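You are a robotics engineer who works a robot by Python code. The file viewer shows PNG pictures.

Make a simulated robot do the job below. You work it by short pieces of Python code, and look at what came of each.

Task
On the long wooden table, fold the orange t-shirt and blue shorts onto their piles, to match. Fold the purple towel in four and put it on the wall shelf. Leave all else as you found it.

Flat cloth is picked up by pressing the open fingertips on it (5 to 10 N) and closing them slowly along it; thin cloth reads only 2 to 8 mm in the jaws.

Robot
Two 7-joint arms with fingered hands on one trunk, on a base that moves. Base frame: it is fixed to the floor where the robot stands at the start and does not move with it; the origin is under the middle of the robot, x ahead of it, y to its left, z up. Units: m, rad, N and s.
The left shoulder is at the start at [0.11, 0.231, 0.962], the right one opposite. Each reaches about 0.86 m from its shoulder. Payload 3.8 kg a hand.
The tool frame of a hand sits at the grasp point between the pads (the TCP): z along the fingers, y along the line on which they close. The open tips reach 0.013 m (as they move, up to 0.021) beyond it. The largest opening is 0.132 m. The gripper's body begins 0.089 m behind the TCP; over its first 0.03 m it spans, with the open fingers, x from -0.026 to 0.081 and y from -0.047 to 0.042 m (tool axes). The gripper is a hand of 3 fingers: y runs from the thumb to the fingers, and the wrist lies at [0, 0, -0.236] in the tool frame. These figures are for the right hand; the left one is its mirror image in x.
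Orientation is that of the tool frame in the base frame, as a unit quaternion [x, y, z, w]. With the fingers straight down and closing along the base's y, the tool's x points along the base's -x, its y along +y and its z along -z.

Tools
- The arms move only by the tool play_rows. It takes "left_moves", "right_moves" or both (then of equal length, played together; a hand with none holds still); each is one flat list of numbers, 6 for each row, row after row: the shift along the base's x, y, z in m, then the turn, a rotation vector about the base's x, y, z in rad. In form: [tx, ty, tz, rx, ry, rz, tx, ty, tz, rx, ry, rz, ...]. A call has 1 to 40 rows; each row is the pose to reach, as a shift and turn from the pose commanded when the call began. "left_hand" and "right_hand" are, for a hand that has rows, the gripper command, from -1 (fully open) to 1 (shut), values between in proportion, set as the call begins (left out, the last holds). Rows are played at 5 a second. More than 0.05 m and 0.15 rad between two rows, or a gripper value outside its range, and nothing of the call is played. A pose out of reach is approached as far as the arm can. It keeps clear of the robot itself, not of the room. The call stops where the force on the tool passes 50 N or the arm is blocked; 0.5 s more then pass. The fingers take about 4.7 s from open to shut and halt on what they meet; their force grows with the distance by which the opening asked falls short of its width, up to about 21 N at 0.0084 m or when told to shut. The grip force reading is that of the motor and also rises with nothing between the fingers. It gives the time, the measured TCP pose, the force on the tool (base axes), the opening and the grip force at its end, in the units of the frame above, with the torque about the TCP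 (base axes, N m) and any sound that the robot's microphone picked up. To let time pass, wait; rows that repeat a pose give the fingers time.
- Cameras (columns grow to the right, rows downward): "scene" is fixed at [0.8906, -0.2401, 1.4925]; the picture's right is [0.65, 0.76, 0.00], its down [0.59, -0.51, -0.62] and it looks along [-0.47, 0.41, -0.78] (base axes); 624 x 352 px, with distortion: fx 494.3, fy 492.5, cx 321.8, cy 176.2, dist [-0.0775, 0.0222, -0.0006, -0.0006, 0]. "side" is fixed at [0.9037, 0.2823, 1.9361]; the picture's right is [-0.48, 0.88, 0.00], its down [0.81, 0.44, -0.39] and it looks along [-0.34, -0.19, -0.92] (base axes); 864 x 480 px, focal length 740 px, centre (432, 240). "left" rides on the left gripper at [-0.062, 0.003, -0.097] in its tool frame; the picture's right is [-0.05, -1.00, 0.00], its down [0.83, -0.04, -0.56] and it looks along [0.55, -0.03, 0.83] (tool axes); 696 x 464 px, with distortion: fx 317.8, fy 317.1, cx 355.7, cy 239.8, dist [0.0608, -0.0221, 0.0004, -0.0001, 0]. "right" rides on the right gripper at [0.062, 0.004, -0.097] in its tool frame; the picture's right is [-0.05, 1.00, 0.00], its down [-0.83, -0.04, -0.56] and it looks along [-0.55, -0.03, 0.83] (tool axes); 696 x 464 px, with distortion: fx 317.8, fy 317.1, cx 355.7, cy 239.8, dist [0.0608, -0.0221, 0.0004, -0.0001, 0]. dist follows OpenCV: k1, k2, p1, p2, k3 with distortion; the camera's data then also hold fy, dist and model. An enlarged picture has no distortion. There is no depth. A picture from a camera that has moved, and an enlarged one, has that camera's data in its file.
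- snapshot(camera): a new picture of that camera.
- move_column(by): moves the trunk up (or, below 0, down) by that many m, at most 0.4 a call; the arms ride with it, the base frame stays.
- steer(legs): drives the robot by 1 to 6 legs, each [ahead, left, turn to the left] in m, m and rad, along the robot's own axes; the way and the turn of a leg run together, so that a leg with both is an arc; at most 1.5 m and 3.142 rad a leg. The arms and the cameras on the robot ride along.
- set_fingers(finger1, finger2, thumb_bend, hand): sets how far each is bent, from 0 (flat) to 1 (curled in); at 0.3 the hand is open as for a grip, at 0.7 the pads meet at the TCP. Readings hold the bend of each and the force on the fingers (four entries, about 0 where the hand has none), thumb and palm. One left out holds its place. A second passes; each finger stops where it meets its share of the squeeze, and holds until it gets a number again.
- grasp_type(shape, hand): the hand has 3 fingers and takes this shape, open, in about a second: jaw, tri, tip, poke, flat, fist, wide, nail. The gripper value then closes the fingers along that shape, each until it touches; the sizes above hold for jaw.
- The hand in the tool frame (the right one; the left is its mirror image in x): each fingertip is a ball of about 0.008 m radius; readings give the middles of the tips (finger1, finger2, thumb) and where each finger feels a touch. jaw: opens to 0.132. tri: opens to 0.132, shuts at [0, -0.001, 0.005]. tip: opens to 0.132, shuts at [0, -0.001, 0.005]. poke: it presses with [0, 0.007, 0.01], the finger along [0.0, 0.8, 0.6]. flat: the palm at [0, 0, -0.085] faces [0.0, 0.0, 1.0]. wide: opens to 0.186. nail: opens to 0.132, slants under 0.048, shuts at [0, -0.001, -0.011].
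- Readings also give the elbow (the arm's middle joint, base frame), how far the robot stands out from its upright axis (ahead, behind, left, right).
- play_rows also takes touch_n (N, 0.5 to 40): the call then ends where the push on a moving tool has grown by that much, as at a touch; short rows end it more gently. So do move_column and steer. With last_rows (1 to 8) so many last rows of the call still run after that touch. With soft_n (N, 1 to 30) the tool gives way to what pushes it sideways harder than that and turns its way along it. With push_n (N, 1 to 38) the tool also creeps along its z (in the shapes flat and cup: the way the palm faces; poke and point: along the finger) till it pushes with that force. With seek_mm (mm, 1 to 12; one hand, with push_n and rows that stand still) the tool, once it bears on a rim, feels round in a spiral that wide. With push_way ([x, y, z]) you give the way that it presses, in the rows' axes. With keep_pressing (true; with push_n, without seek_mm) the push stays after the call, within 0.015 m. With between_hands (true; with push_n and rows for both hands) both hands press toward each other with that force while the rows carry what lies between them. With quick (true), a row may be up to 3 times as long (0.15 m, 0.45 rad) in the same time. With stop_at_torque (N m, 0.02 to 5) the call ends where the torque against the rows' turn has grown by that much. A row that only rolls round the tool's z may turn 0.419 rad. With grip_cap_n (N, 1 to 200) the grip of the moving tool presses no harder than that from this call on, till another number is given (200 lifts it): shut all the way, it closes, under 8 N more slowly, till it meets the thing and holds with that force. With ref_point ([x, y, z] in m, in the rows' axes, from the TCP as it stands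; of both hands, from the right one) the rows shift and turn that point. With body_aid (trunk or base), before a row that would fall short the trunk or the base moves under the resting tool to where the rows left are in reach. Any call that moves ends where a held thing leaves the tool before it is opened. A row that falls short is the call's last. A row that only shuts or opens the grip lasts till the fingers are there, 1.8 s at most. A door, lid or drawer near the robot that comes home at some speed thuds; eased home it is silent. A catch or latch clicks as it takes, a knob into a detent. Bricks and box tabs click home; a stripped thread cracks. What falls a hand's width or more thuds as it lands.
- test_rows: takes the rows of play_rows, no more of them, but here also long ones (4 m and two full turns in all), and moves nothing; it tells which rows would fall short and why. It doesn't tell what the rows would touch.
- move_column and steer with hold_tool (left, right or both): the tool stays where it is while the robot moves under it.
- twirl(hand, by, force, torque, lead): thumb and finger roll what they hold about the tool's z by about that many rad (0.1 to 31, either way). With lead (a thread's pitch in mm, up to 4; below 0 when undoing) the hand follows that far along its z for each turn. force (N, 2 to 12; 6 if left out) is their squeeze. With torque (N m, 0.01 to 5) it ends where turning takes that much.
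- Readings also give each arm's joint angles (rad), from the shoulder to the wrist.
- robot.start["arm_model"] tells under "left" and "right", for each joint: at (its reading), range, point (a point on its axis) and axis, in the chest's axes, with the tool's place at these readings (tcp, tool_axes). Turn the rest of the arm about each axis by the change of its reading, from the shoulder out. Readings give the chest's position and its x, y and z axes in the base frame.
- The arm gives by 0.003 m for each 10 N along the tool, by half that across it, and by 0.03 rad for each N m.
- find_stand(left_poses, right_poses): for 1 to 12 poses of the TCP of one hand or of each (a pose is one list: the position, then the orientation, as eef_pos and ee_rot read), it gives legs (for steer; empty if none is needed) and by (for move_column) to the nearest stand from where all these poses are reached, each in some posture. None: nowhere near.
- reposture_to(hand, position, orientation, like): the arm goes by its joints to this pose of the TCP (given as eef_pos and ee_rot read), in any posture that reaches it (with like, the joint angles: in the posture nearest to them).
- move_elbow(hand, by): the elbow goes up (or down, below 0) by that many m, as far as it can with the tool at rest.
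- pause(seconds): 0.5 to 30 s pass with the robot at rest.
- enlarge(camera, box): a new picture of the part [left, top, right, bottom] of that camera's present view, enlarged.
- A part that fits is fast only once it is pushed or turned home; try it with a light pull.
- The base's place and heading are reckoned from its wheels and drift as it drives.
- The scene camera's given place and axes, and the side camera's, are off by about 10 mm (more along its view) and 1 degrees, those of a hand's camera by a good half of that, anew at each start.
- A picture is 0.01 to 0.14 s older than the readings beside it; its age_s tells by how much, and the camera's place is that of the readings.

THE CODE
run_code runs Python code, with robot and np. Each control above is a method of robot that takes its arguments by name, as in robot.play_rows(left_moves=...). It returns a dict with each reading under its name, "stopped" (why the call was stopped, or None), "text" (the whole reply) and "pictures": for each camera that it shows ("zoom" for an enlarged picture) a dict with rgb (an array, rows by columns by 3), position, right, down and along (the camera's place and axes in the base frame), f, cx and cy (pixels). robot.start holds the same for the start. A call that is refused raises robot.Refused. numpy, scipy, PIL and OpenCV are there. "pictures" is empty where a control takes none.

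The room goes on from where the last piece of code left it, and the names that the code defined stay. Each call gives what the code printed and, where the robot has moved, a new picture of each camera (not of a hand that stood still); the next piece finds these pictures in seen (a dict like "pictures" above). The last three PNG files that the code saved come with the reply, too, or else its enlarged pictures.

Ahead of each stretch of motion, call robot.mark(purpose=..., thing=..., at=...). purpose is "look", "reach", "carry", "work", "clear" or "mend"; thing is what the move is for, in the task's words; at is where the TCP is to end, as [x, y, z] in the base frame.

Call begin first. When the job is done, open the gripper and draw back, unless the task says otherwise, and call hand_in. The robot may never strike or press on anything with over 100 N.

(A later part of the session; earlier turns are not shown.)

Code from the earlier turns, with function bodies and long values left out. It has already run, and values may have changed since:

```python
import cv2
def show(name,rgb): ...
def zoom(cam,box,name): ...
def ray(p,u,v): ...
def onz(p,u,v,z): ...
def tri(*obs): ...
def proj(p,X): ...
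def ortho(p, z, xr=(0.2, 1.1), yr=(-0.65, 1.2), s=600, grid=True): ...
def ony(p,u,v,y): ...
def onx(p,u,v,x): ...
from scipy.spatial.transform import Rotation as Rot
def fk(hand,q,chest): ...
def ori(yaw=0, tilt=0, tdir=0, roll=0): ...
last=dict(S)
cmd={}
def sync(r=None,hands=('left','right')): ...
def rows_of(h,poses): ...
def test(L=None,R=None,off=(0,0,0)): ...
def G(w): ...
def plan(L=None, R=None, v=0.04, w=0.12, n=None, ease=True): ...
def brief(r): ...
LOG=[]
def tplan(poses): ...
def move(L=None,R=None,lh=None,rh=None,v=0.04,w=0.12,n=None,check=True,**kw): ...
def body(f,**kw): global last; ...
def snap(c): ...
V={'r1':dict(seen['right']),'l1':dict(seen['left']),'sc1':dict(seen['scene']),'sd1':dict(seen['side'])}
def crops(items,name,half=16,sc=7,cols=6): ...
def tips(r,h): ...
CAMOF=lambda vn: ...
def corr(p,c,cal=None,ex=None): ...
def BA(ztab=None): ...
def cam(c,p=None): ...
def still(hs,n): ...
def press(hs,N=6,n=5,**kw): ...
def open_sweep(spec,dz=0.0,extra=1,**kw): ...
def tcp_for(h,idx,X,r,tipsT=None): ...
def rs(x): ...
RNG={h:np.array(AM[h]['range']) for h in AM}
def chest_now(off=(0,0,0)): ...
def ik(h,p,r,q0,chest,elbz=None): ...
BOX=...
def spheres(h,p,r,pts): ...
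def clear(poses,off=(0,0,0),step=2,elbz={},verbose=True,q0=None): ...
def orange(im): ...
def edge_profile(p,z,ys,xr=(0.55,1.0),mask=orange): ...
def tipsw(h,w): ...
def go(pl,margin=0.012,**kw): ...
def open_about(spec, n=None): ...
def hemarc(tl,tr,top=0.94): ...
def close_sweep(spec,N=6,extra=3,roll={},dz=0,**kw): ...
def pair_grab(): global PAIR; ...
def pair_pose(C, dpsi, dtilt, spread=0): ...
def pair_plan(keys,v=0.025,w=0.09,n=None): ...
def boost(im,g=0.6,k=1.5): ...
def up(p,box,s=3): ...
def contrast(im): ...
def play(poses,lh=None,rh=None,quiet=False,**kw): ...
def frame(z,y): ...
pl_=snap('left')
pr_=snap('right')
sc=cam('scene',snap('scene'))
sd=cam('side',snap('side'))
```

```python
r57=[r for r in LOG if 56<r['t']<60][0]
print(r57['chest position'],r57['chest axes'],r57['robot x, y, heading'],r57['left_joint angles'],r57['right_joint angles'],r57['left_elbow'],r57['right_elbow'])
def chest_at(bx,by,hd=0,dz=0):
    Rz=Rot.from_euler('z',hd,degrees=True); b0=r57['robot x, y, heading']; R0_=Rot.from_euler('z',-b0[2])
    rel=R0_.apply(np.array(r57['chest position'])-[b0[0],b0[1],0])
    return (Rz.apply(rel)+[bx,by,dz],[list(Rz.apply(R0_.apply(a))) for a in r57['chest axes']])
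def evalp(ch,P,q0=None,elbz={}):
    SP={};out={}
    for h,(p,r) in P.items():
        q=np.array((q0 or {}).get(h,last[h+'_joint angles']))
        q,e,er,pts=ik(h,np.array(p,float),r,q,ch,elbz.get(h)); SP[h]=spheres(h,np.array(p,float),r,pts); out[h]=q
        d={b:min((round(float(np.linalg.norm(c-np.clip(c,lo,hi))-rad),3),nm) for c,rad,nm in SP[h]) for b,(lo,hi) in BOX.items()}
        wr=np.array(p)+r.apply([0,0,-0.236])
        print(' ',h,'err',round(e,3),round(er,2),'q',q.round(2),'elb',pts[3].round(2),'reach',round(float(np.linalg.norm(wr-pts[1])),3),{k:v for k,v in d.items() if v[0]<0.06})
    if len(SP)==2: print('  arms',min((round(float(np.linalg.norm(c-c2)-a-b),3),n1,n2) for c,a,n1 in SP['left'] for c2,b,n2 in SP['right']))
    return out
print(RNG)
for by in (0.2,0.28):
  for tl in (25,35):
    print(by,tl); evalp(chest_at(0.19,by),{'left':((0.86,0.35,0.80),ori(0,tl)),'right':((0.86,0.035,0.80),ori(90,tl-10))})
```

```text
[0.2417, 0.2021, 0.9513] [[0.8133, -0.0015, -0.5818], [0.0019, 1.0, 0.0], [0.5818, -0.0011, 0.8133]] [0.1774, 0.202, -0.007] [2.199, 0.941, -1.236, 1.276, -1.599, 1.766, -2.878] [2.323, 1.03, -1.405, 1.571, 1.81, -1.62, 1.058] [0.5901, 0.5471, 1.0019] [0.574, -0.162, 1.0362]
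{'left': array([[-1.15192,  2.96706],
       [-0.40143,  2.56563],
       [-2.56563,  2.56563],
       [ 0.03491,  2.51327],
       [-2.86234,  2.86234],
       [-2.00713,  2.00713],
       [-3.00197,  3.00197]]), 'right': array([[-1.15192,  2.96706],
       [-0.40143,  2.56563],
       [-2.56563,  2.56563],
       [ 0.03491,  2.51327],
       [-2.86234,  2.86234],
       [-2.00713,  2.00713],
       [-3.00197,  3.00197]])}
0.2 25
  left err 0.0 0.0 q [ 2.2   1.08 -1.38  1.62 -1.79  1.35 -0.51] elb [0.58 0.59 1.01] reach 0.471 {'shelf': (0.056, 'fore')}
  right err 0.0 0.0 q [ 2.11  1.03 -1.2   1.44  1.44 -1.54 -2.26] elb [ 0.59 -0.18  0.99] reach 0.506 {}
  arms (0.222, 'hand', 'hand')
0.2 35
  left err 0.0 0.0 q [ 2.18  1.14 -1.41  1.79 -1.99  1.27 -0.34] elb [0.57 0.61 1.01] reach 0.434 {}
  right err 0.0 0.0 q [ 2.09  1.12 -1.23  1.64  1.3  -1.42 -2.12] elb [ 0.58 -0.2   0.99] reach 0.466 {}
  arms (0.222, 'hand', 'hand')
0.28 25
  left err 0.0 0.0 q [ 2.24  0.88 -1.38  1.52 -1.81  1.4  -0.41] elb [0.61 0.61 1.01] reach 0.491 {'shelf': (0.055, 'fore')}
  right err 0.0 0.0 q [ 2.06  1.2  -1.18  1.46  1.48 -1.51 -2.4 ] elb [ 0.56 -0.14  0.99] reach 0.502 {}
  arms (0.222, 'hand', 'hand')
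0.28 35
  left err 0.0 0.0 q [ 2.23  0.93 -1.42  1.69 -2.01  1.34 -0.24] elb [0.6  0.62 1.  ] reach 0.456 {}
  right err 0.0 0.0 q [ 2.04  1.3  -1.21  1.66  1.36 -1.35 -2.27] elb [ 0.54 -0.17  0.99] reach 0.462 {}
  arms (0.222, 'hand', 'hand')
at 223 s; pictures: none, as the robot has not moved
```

```python
robot.mark(purpose='carry',thing='blue shorts',at=[0.30,0.385,1.155])
r=body(robot.steer,legs=[[-0.31,0.01,0.007]])
r=body(robot.move_column,by=-0.165)
```

```text
t 225.1 stopped: None
  left pos [0.3005, 0.3882, 1.3208] F [0.2, -0.8, -1.4] w 0.0032 ff 20.1 [0.0, 0.1, 0.1, 0.0, 0.0, 0.0] q [2.594, 1.426, -1.187, 2.154, -1.773, 1.621, -0.283] elb [0.0461, 0.664, 1.316]
  right pos [0.3015, 0.0987, 1.32] F [-0.3, 0.3, -1.1] w 0.0 ff 19.8 [0.1, 0.0, 0.0, 0.0, 0.0, 0.0] q [2.527, 1.127, -1.042, 1.923, 1.438, -1.81, -1.843] elb [0.1043, -0.1741, 1.3311]
  base [-0.1816, 0.2107, -0.005] chest [-0.15, 0.2088, 1.1163] [[0.9285, -0.0024, -0.3713], [0.0026, 1.0, -0.0001], [0.3713, -0.0009, 0.9285]] travel [-0.414, 0.068] out [0.5, 0.28, 0.52, 0.45]
t 227.8 stopped: None
  left pos [0.3003, 0.3879, 1.1571] F [0.3, -0.5, -1.6] w 0.0032 ff 20.1 [0.0, 0.0, 0.1, 0.1, 0.0, 0.1] q [2.519, 1.288, -0.66, 2.199, -1.829, 2.016, -0.305] elb [0.1481, 0.6369, 1.106]
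  right pos [0.3015, 0.0983, 1.1551] F [0.2, 0.0, -1.1] w 0.0 ff 19.5 [0.0, 0.0, 0.0, 0.1, 0.0, 0.1] q [2.714, 1.094, -0.887, 1.99, 1.429, -2.012, -1.789] elb [0.161, -0.16, 1.149]
  base [-0.1819, 0.2107, -0.005] chest [-0.114, 0.2084, 0.9548] [[0.8154, -0.0021, -0.5789], [0.0026, 1.0, 0.0], [0.5789, -0.0015, 0.8154]] travel [-0.249, 0.233] out [0.5, 0.3, 0.5, 0.44]
at 228 s; pictures: scene, right, left, side
```

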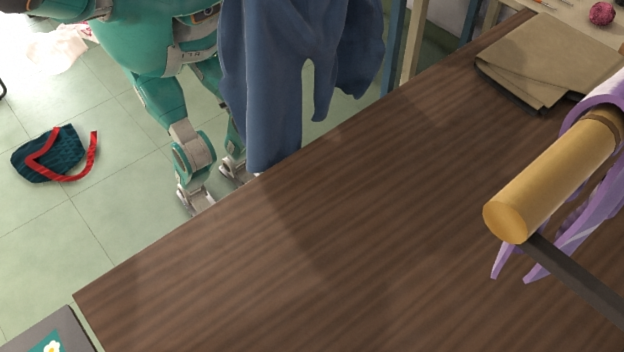

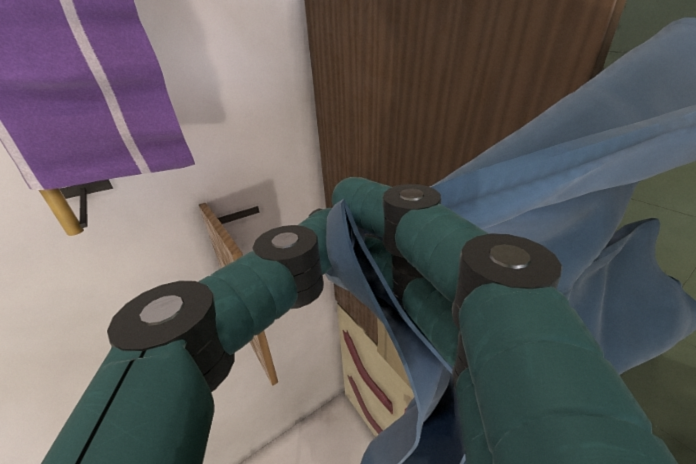

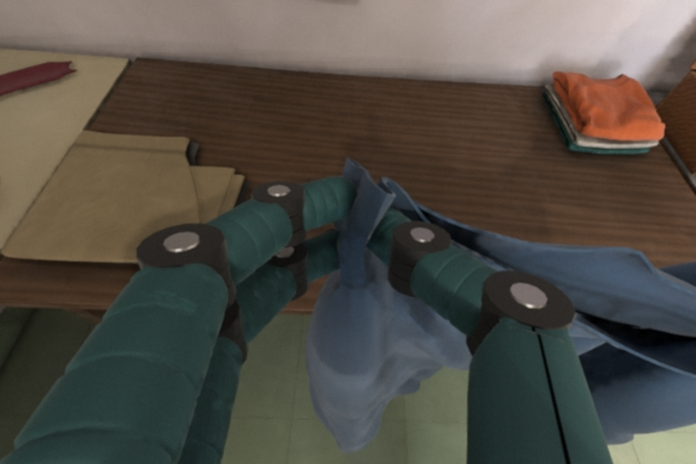

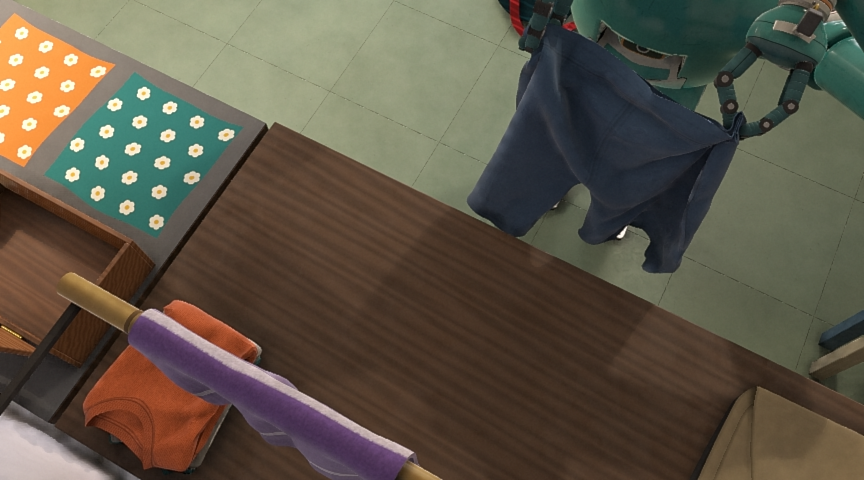

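```python
robot.mark(purpose='carry',thing='blue shorts',at=[0.48,0.36,0.865])
pl=plan(L=[((0.305,0.366,1.02),ori(0,55)),((0.37,0.36,0.915),ori(0,38)),((0.48,0.36,0.865),ori(0,28))],
        R=[((0.305,0.056,1.02),ori(90,40)),((0.37,0.05,0.915),ori(90,25)),((0.48,0.05,0.865),ori(90,18))],v=0.026)
print(len(pl['left']))
r=go(pl)
```

```text
19
{}
t 233.4 stopped: None
  left pos [0.4807, 0.3602, 0.8634] F [-1.0, -0.6, -1.5] w 0.0032 ff 20.3 [0.0, 0.0, 0.0, 0.0, 0.0, 0.0] q [2.157, 1.11, -1.147, 1.681, -1.834, 1.534, -0.52] elb [0.21, 0.604, 1.009]
  right pos [0.4801, 0.0506, 0.8641] F [-1.2, 0.4, -1.2] w 0.0 ff 20.3 [0.0, 0.0, 0.0, 0.1, 0.0, 0.0] q [2.246, 1.063, -1.236, 1.487, 1.494, -1.578, -2.211] elb [0.2142, -0.17, 1.026]
at 234 s; pictures: scene, right, left, side
```

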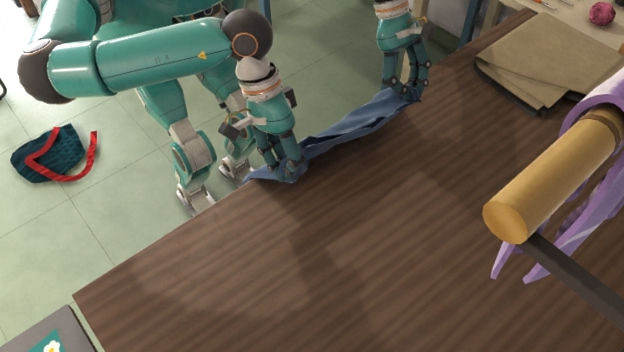

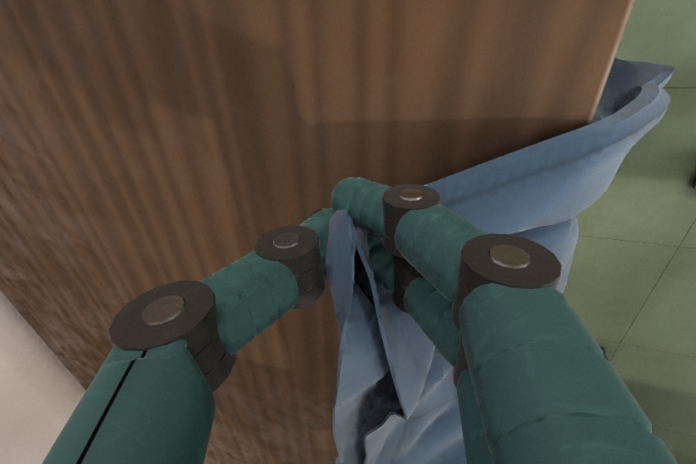

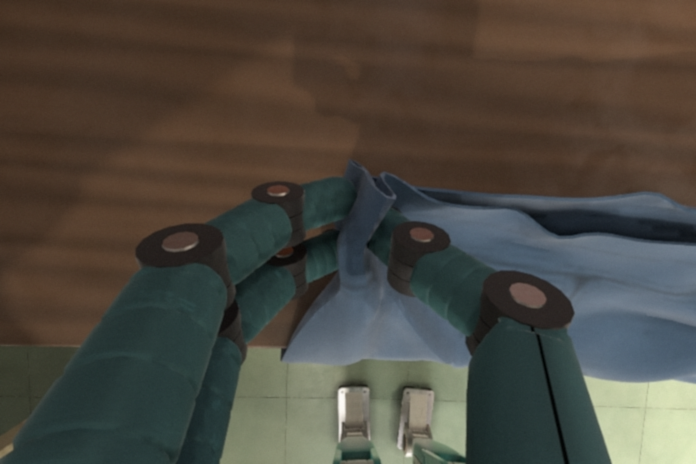

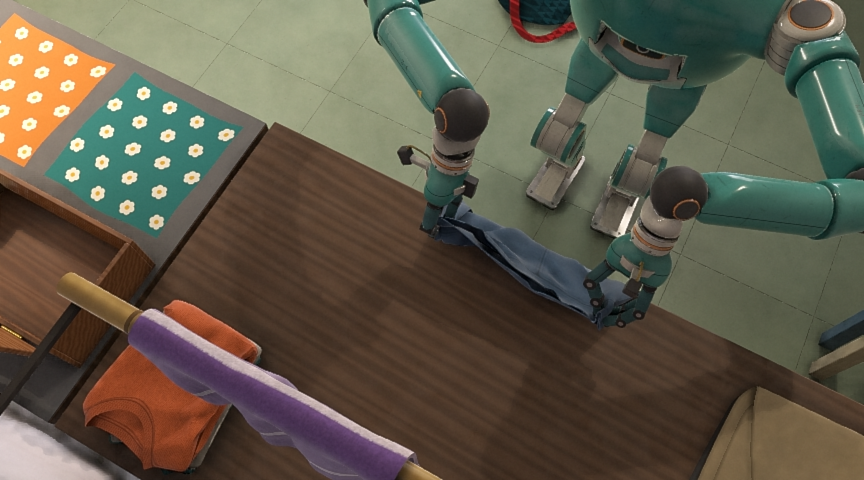

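```python
z1=zoom('side',[400,170,680,350],'z1.png')
z2=zoom('scene',[220,60,450,200],'z2.png')
b=clear(still(['left','right'],1),off=(0.37,0,0))
print(b)
```

```text
left q end [ 2.37  0.96 -0.79  2.49 -1.11  1.99  0.57] elbow [0.589 0.553 1.067]
right q end [ 2.19  1.05 -0.65  2.49  2.09 -1.99 -1.11] elbow [ 0.581 -0.176  1.027]
{('left', 'ikerr'): (np.float64(0.085), 0), ('right', 'ikerr'): (np.float64(0.06), 0)}
{('left', 'ikerr'): (np.float64(0.085), 0), ('left', 'shelf'): (np.float64(0.116), 0, 'upper'), ('left', 'bracket'): (np.float64(0.176), 0, 'upper'), ('left', 'rail'): (np.float64(0.373), 0, 'upper'), ('left', 'towel'): (np.float64(0.344), 0, 'upper'), ('left', 'wall'): (np.float64(0.373), 0, 'upper'), ('left', 'railarm1'): (np.float64(0.636), 0, 'cam'), ('left', 'railarm2'): (np.float64(0.377), 0, 'upper'), ('right', 'ikerr'): (np.float64(0.06), 0), ('right', 'shelf'): (np.float64(0.425), 0, 'hand'), ('right', 'bracket'): (np.float64(0.477), 0, 'hand'), ('right', 'rail'): (np.float64(0.338), 0, 'upper'), ('right', 'towel'): (np.float64(0.251), 0, 'upper'), ('right', 'wall'): (np.float64(0.381), 0, 'upper'), ('right', 'railarm1'): (np.float64(0.338), 0, 'upper'), ('right', 'railarm2'): (np.float64(0.507), 0, 'fore'), ('arms',): (np.float64(0.217), 0, 'hand', 'hand')}
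at 236 s; pictures: z1.png, z2.png
```

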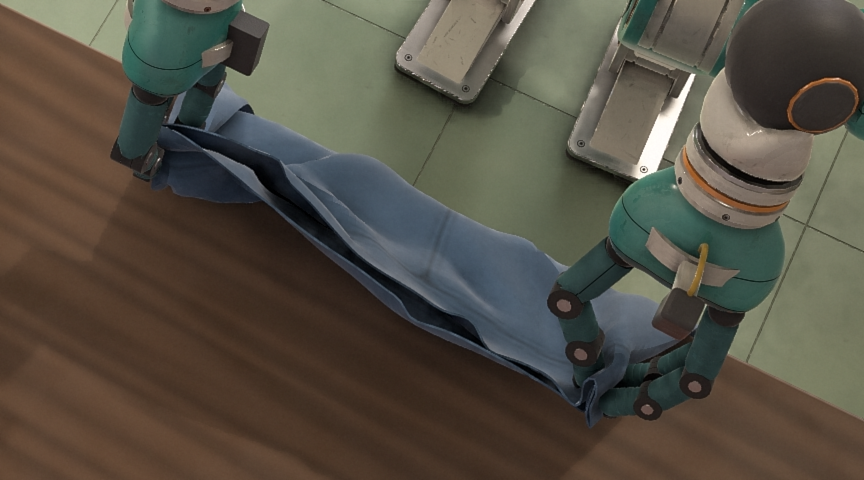

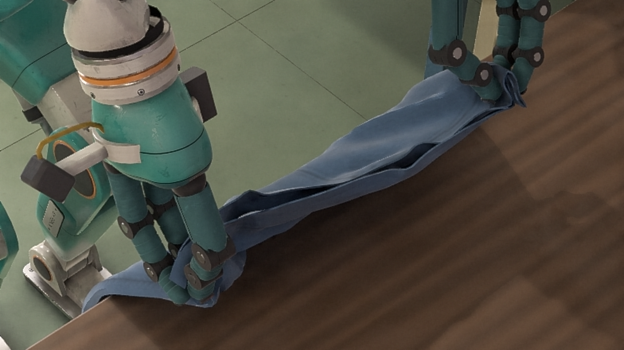

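```python
robot.mark(purpose='carry',thing='blue shorts',at=[0.82,0.364,0.83])
pl=plan(L=[((0.51,0.364,0.83),ori(0,28))],R=[((0.51,0.046,0.83),ori(90,15))],v=0.02)
r=go(pl)
P={h:[(cmd[h][0]+[0.31,0,0],cmd[h][1])] for h in cmd}
b=clear(P,off=(0.31,0,0))
if min(v[0] for k,v in b.items() if k[-1]!='ikerr')>0.02 and abs(r['left_ft_force'][1])<3:
    r=body(robot.steer,legs=[[0.31,0.0,0.0]])
```

```text
{}
t 237.2 stopped: None
  left pos [0.5097, 0.3635, 0.8291] F [-0.9, -1.1, -0.6] w 0.0032 ff 19.7 [0.0, 0.1, 0.0, 0.1, 0.0, 0.1] q [2.105, 1.066, -1.171, 1.581, -1.887, 1.456, -0.576] elb [0.2169, 0.596, 0.9911]
  right pos [0.5095, 0.0461, 0.8298] F [-0.9, 0.9, -0.7] w 0.0 ff 20.3 [0.0, 0.0, 0.1, 0.1, 0.0, 0.0] q [2.201, 0.983, -1.251, 1.304, 1.485, -1.546, -2.327] elb [0.2271, -0.15, 1.0079]
left q end [ 2.1   1.07 -1.17  1.58 -1.89  1.45 -0.57] elbow [0.527 0.596 0.991]
right q end [ 2.2   0.98 -1.25  1.3   1.49 -1.55 -2.33] elbow [ 0.538 -0.149  1.009]
{('left', 'shelf'): (np.float64(0.045), 0, 'fore'), ('right', 'towel'): (np.float64(0.057), 0, 'fore')}
t 239.7 stopped: None
  left pos [0.8221, 0.3619, 0.8291] F [0.5, -0.7, -0.4] w 0.0032 ff 19.8 [0.1, 0.0, 0.0, 0.0, 0.1, 0.0] q [2.103, 1.068, -1.171, 1.581, -1.888, 1.454, -0.576] elb [0.5291, 0.5939, 0.9911]
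  right pos [0.8219, 0.0442, 0.8295] F [0.1, 0.4, -0.6] w 0.0 ff 20.8 [0.0, 0.0, 0.1, 0.0, 0.0, 0.0] q [2.201, 0.979, -1.251, 1.3, 1.484, -1.545, -2.327] elb [0.539, -0.1511, 1.008]
  base [0.1311, 0.2107, -0.007] chest [0.1976, 0.2071, 0.9539] [[0.8149, -0.0032, -0.5796], [0.0039, 1.0, 0.0], [0.5796, -0.0023, 0.8149]] travel [-0.249, 0.233] out [0.73, 0.3, 0.45, 0.42]
at 240 s; pictures: scene, right, left, side
```

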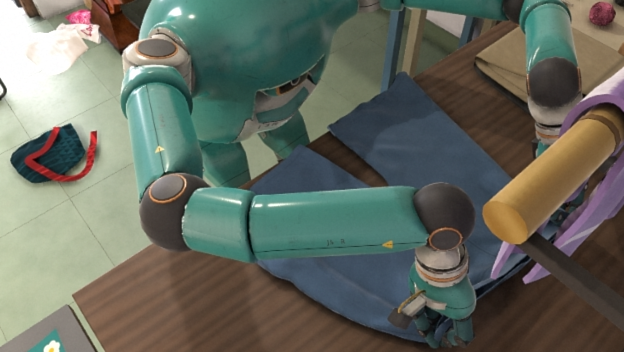

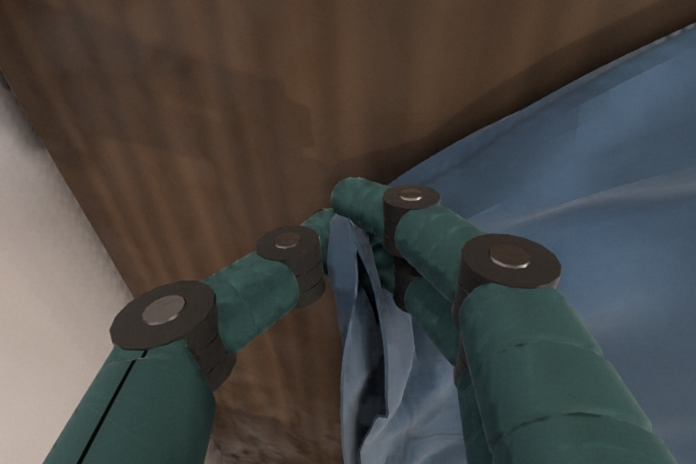

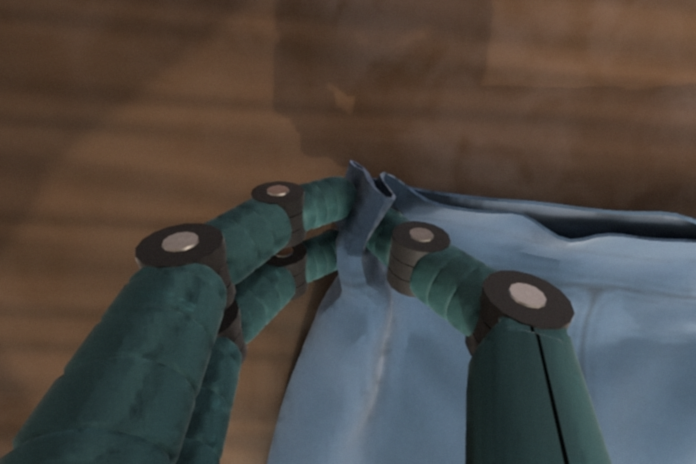

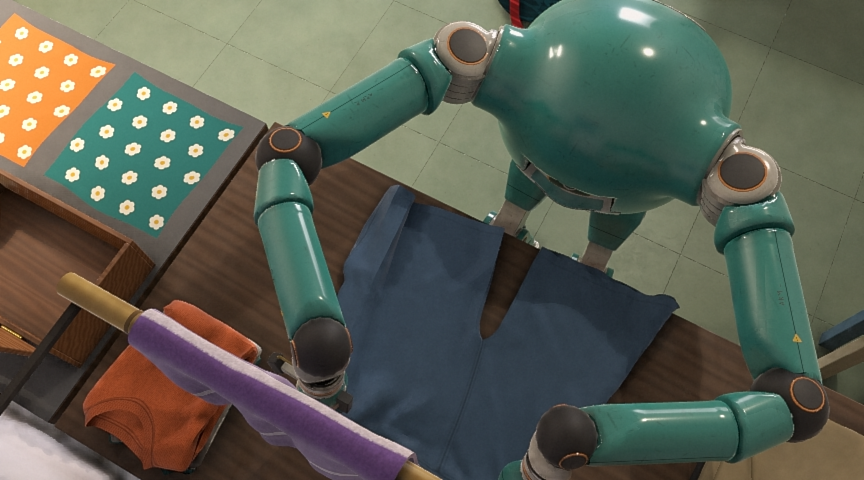

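```python
sd=cam('side'); sc=cam('scene')
show('o1.png',np.hstack([boost(ortho(sd,0.786,(0.32,0.95),(-0.15,0.6),1000)),boost(ortho(sc,0.786,(0.32,0.95),(-0.15,0.6),1000))]))
z1=zoom('side',[300,160,580,380],'z1.png'); show('z1.png',boost(z1['rgb']))
z2=zoom('scene',[230,120,500,350],'z2.png'); show('z2.png',boost(z2['rgb']))
```

```text
at 240 s; pictures: o1.png, z1.png, z2.png
```

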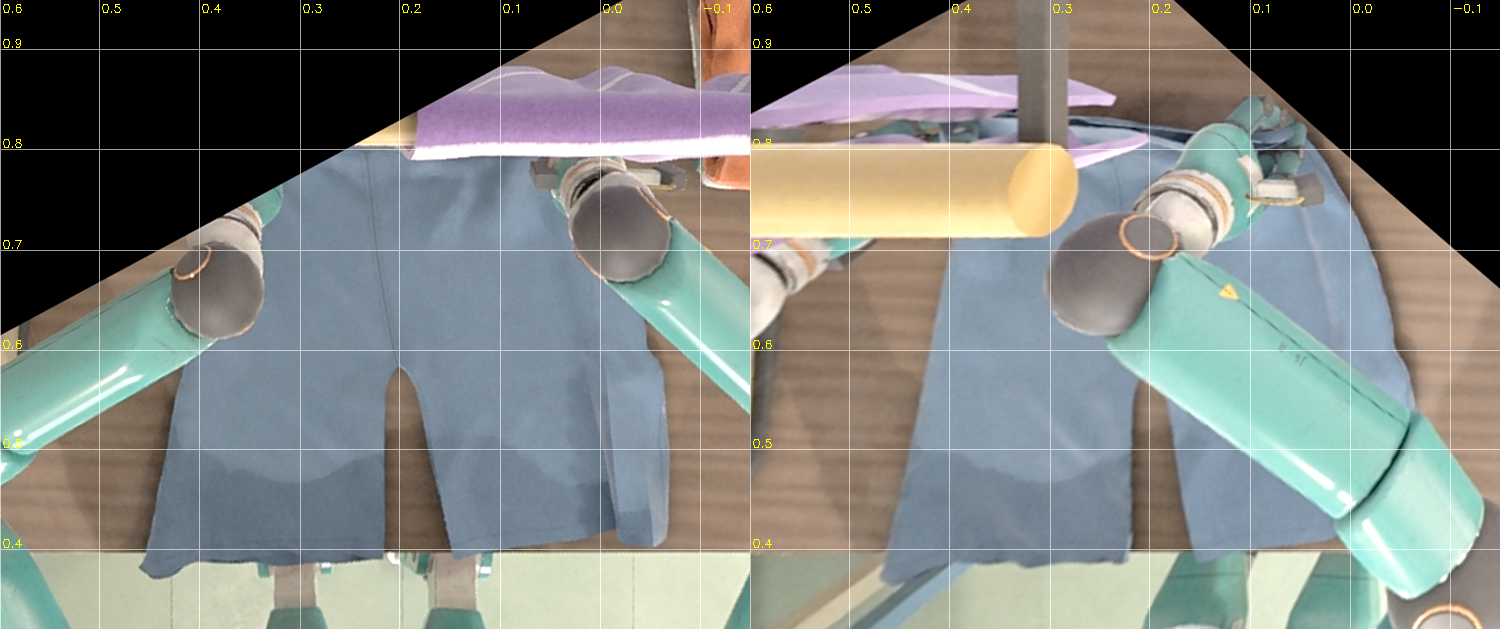

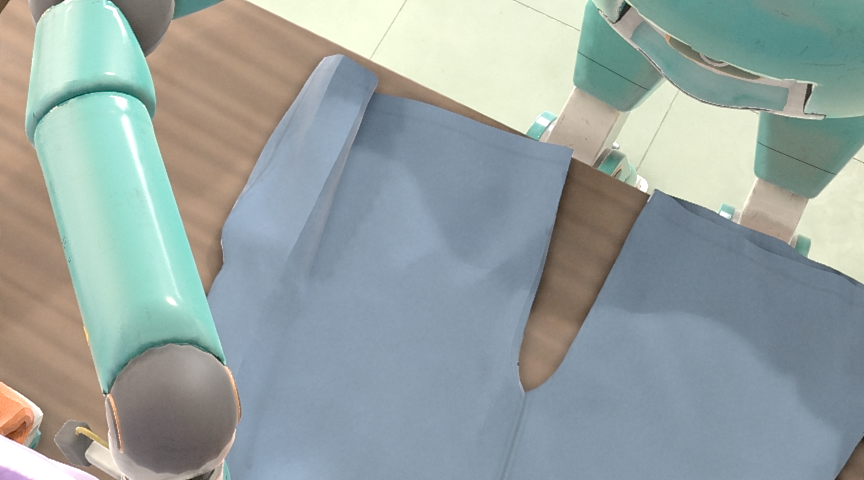

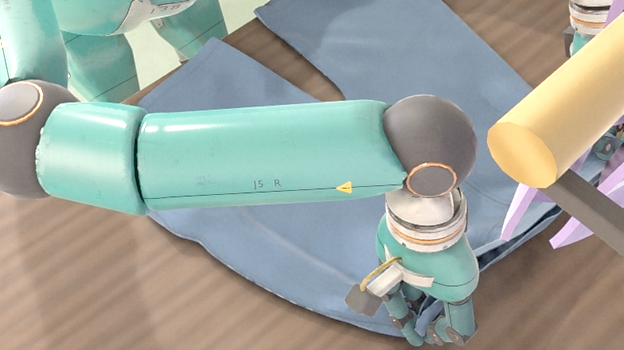

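```python
robot.mark(purpose='carry',thing='blue shorts',at=[0.877,0.36,0.803])
r=body(robot.steer,legs=[[0.04,0.0,0.0]])
pL=cmd['left'][0]; pR=cmd['right'][0]
pl=plan(L=[((pL[0]+0.022,pL[1]+0.002,0.804),ori(0,22))],R=[((pR[0]+0.012,pR[1],0.803),ori(90,12))],v=0.012)
r=go(pl)
```

```text
t 241.5 stopped: None
  left pos [0.8633, 0.3605, 0.8294] F [0.5, -0.5, -0.4] w 0.0032 ff 20.2 [0.1, 0.0, 0.1, 0.0, 0.0, 0.1] q [2.105, 1.068, -1.171, 1.58, -1.887, 1.456, -0.578] elb [0.57, 0.5931, 0.9911]
  right pos [0.8626, 0.0428, 0.8294] F [0.2, 0.7, -0.7] w 0.0 ff 19.8 [0.0, 0.0, 0.0, 0.0, 0.0, 0.1] q [2.201, 0.979, -1.251, 1.3, 1.484, -1.545, -2.327] elb [0.5782, -0.152, 1.008]
  base [0.1731, 0.2097, -0.005] chest [0.2383, 0.2069, 0.9541] [[0.8147, -0.0048, -0.5798], [0.0058, 1.0, 0.0], [0.5798, -0.0034, 0.8147]] travel [-0.249, 0.233] out [0.73, 0.3, 0.45, 0.42]
{('left', 'shelf'): (np.float64(0.036), 0, 'fore'), ('left', 'bracket'): (np.float64(0.049), 2, 'fore'), ('right', 'towel'): (np.float64(0.038), 0, 'fore')}
t 242.9 stopped: None
  left pos [0.884, 0.3623, 0.8053] F [-0.8, -0.7, -0.2] w 0.0032 ff 20.3 [0.0, 0.0, 0.0, 0.1, 0.1, 0.1] q [2.101, 0.974, -1.183, 1.356, -1.82, 1.464, -0.707] elb [0.5842, 0.5681, 0.9821]
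  right pos [0.874, 0.0429, 0.805] F [-0.4, -0.4, 3.1] w 0.0 ff 20.0 [0.0, 0.1, 0.0, 0.0, 0.1, 0.0] q [2.173, 0.915, -1.255, 1.169, 1.494, -1.539, -2.409] elb [0.587, -0.135, 0.9961]
at 243 s; pictures: scene, right, left, side
```

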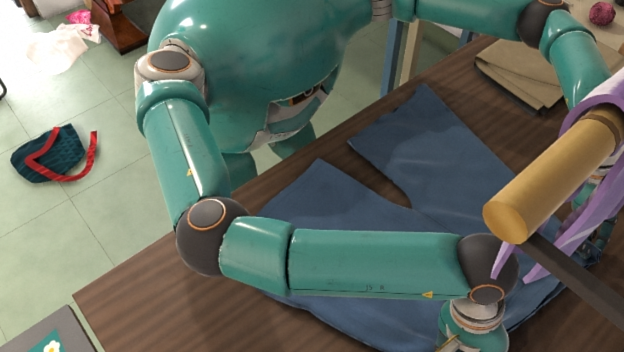

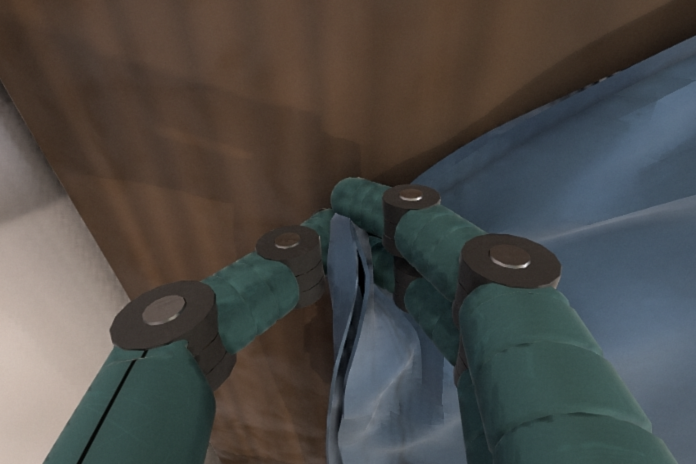

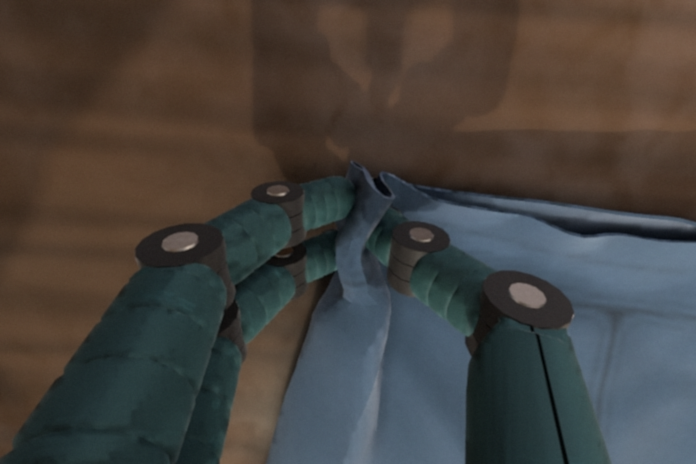

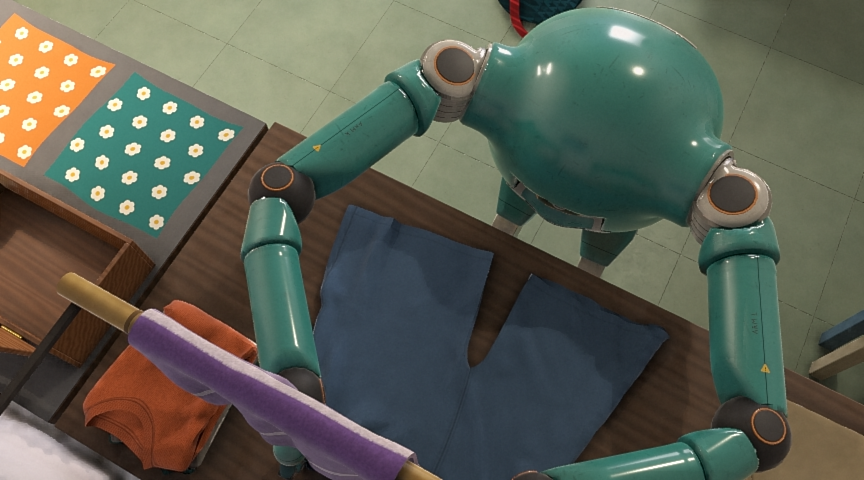

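```python
robot.mark(purpose='clear',thing='blue shorts',at=[0.92,0.043,0.82])
pl=open_about({'right':dict(idx=[0,1],r1=ori(90,27),w=0.07,d=(0.015,0,0.006))})
print(pl['right'][-1][0])
r=go(pl,rh=G(0.07))
print(tips(last,'right'))
```

```text
[0.91888385 0.0428     0.82634877]
{('right', 'towel'): (np.float64(0.051), 11, 'fore')}
t 246.2 stopped: None
  left pos [0.8845, 0.3628, 0.8051] F [-0.7, -0.1, -0.4] w 0.0032 ff 20.4 [0.0, 0.0, 0.1, 0.1, 0.0, 0.0] q [2.1, 0.976, -1.183, 1.356, -1.822, 1.464, -0.707] elb [0.5842, 0.5681, 0.9821]
  right pos [0.9187, 0.0425, 0.8265] F [0.3, 0.5, 0.0] w 0.0698 ff 0.0 [0.1, 0.0, 0.0, 0.0, 0.0, 0.0] q [2.166, 0.953, -1.251, 1.255, 1.312, -1.363, -2.339] elb [0.5829, -0.147, 0.9972]
[[0.88160905 0.03020848 0.80108111]
 [0.88288277 0.05470711 0.80230387]
 [0.95938646 0.04293406 0.84291594]]
at 246 s; pictures: scene, right, side
```

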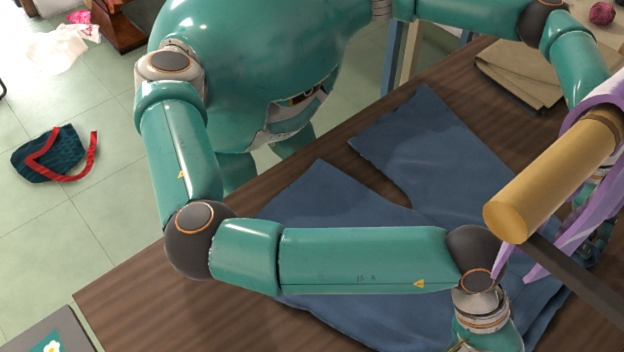

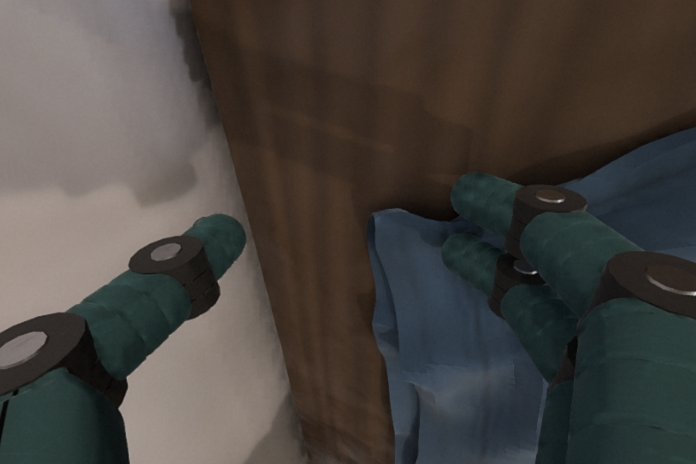

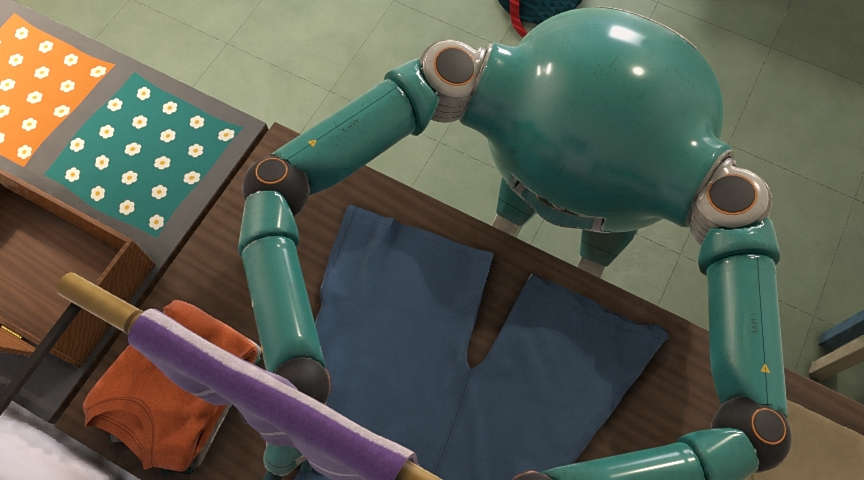

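```python
sd=cam('side'); sc=cam('scene'); rc=cam('right'); lc=cam('left',snap('left'))
XR=(0.35,1.0);YR=(-0.15,0.55)
show('o1.png',np.vstack([np.hstack([boost(ortho(sd,0.786,XR,YR,1000)),boost(ortho(sc,0.786,XR,YR,1000))]),np.hstack([boost(ortho(rc,0.786,XR,YR,1000)),boost(ortho(lc,0.786,XR,YR,1000))])]))
z1=zoom('side',[290,180,470,330],'z1.png'); show('z1.png',boost(z1['rgb']))
z2=zoom('side',[510,250,690,400],'z2.png'); show('z2.png',boost(z2['rgb']))
```

```text
at 246 s; pictures: o1.png, z1.png, z2.png
```

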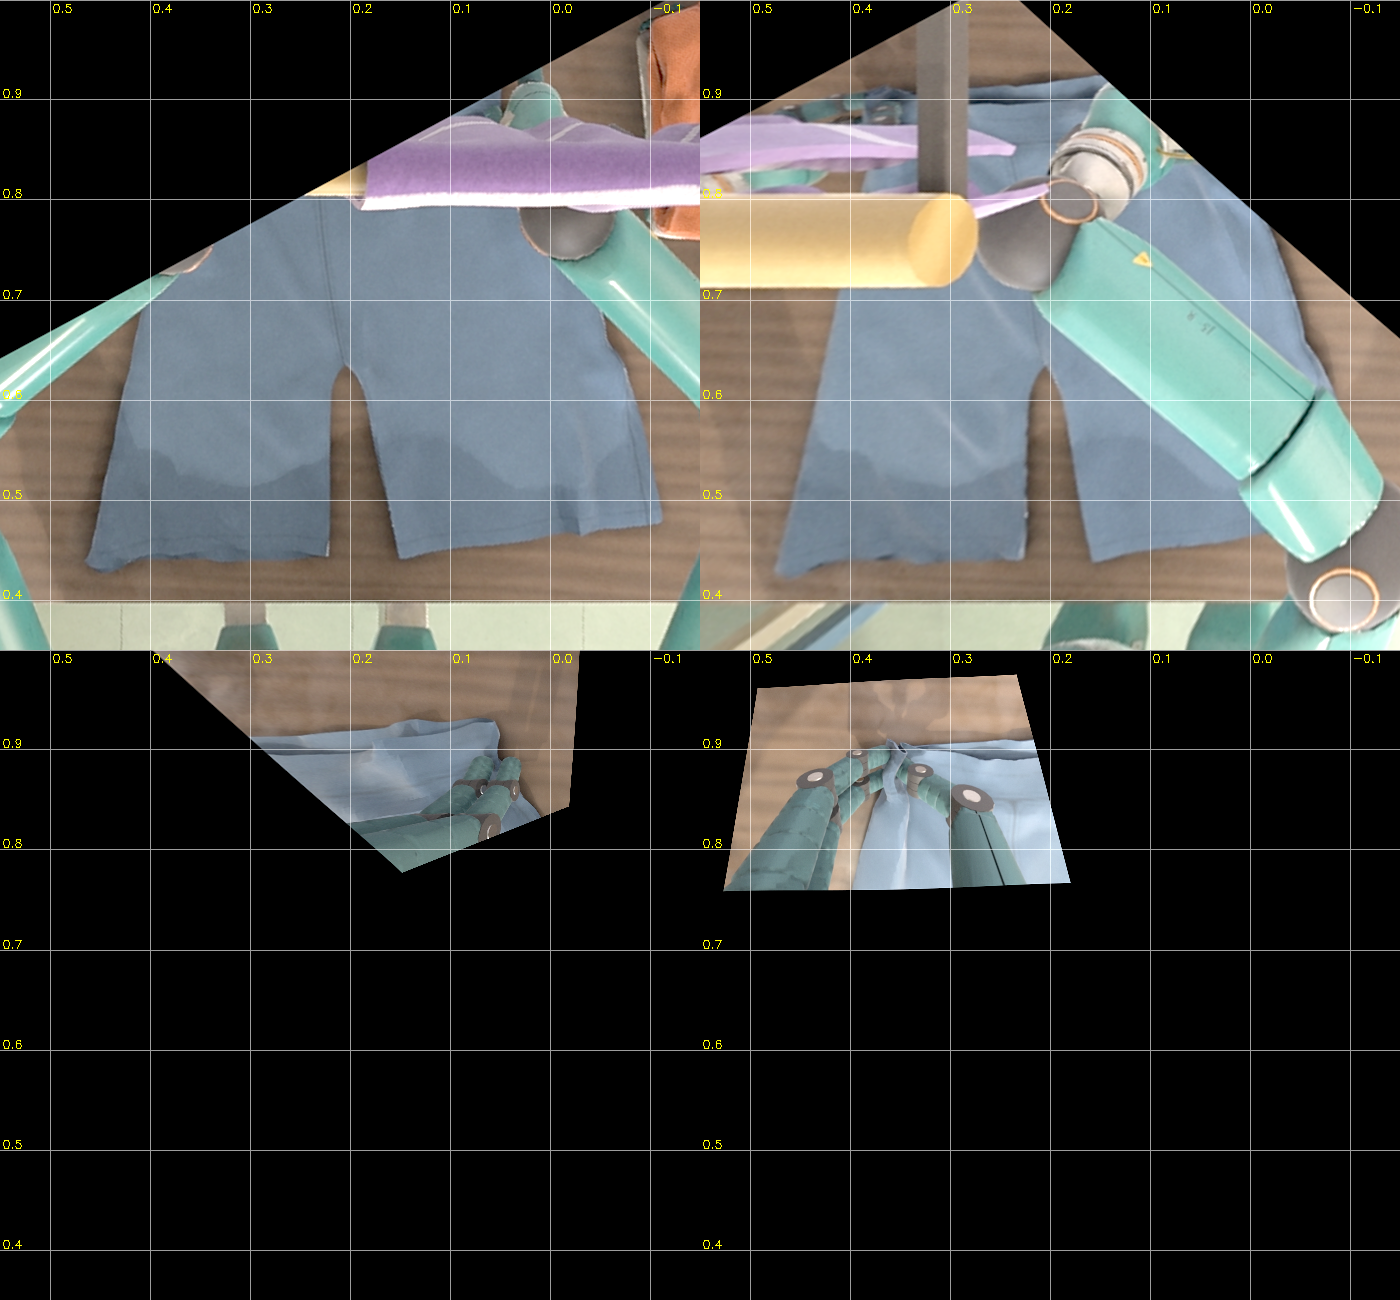

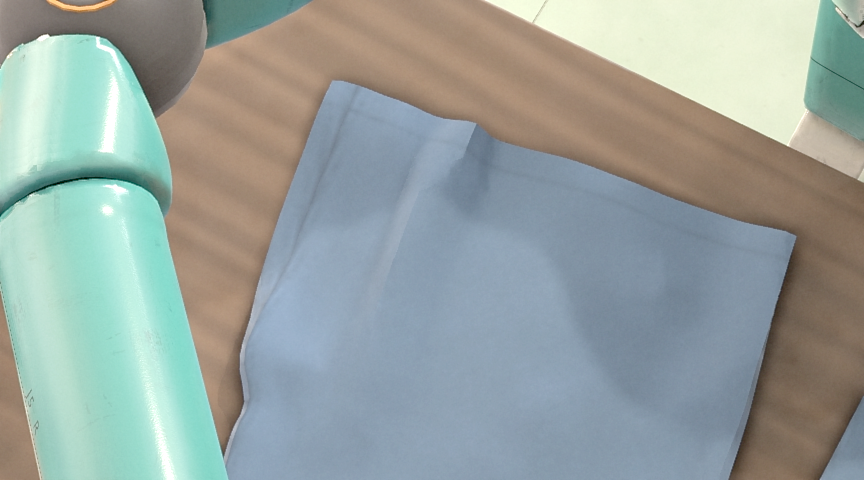

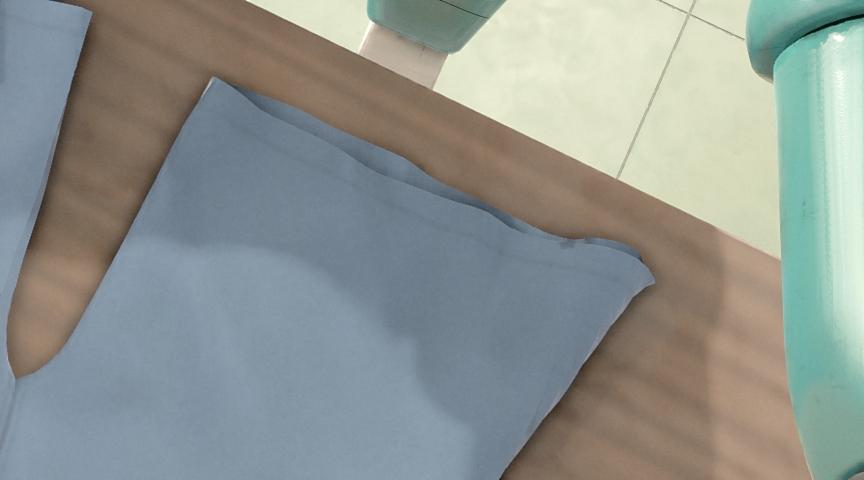

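```python
print(tri((sd,*proj(sd,[0.435,0.464,0.786])[0]),(sc,*proj(sc,[0.425,0.475,0.786])[0])))
print(tri((sd,*proj(sd,[0.445,0.222,0.786])[0]),(sc,*proj(sc,[0.441,0.226,0.786])[0])))
pL=cmd['left'][0]
for tl in (22,35):
  for tr in (0,12):
    pl=plan(L=[(pL,ori(0,22)),(pL+[0,0,0.002],ori(0,tl)),(pL+[0,0,0.003],ori(0,tl))],
        R=[((0.89,0.05,0.87),ori(80,27)),((0.60,0.28,0.88),ori(25,10)),((0.478,0.423,0.803),ori(-8,tr))])
    print(tl,tr,len(pl['right']),tplan(pl)); clear(pl)
```

```text
(array([0.4373, 0.4612, 0.7994]), [0.0031, 0.0031])
(array([0.4463, 0.222 , 0.7922]), [0.0012, 0.0012])
22 0 20 every row is in reach
left q end [ 2.1   0.98 -1.18  1.36 -1.82  1.46 -0.71] elbow [0.584 0.568 0.982]
right q end [ 2.47  0.09 -1.26  1.5   1.76 -1.6   0.51] elbow [0.558 0.135 1.026]
{('left', 'shelf'): (np.float64(0.045), 19, 'fore'), ('left', 'bracket'): (np.float64(0.047), 19, 'fore'), ('right', 'towel'): (np.float64(0.023), 2, 'fore'), ('arms',): (np.float64(0.01), 20, 'upper', 'hand')}
22 12 20 every row is in reach
left q end [ 2.1   0.98 -1.18  1.36 -1.82  1.46 -0.71] elbow [0.584 0.568 0.982]
right q end [ 2.53  0.06 -1.29  1.59  1.63 -1.63  0.64] elbow [0.546 0.148 1.04 ]
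{('left', 'shelf'): (np.float64(0.045), 19, 'fore'), ('left', 'bracket'): (np.float64(0.047), 19, 'fore'), ('right', 'towel'): (np.float64(0.023), 2, 'fore'), ('arms',): (np.float64(-0.008), 20, 'upper', 'hand')}
35 0 20 every row is in reach
left q end [ 2.04  1.07 -1.19  1.62 -2.04  1.34 -0.51] elbow [0.569 0.599 0.974]
right q end [ 2.47  0.09 -1.26  1.5   1.76 -1.6   0.51] elbow [0.558 0.135 1.026]
{('left', 'shelf'): (np.float64(0.047), 0, 'fore'), ('left', 'bracket'): (np.float64(0.049), 0, 'fore'), ('right', 'towel'): (np.float64(0.023), 2, 'fore'), ('arms',): (np.float64(0.02), 20, 'upper', 'cam')}
35 12 20 every row is in reach
left q end [ 2.04  1.07 -1.19  1.62 -2.04  1.34 -0.51] elbow [0.569 0.599 0.974]
right q end [ 2.53  0.06 -1.29  1.59  1.63 -1.63  0.64] elbow [0.546 0.148 1.04 ]
{('left', 'shelf'): (np.float64(0.047), 0, 'fore'), ('left', 'bracket'): (np.float64(0.049), 0, 'fore'), ('right', 'towel'): (np.float64(0.023), 2, 'fore'), ('arms',): (np.float64(0.007), 20, 'upper', 'hand')}
at 246 s; pictures: scene, side
```

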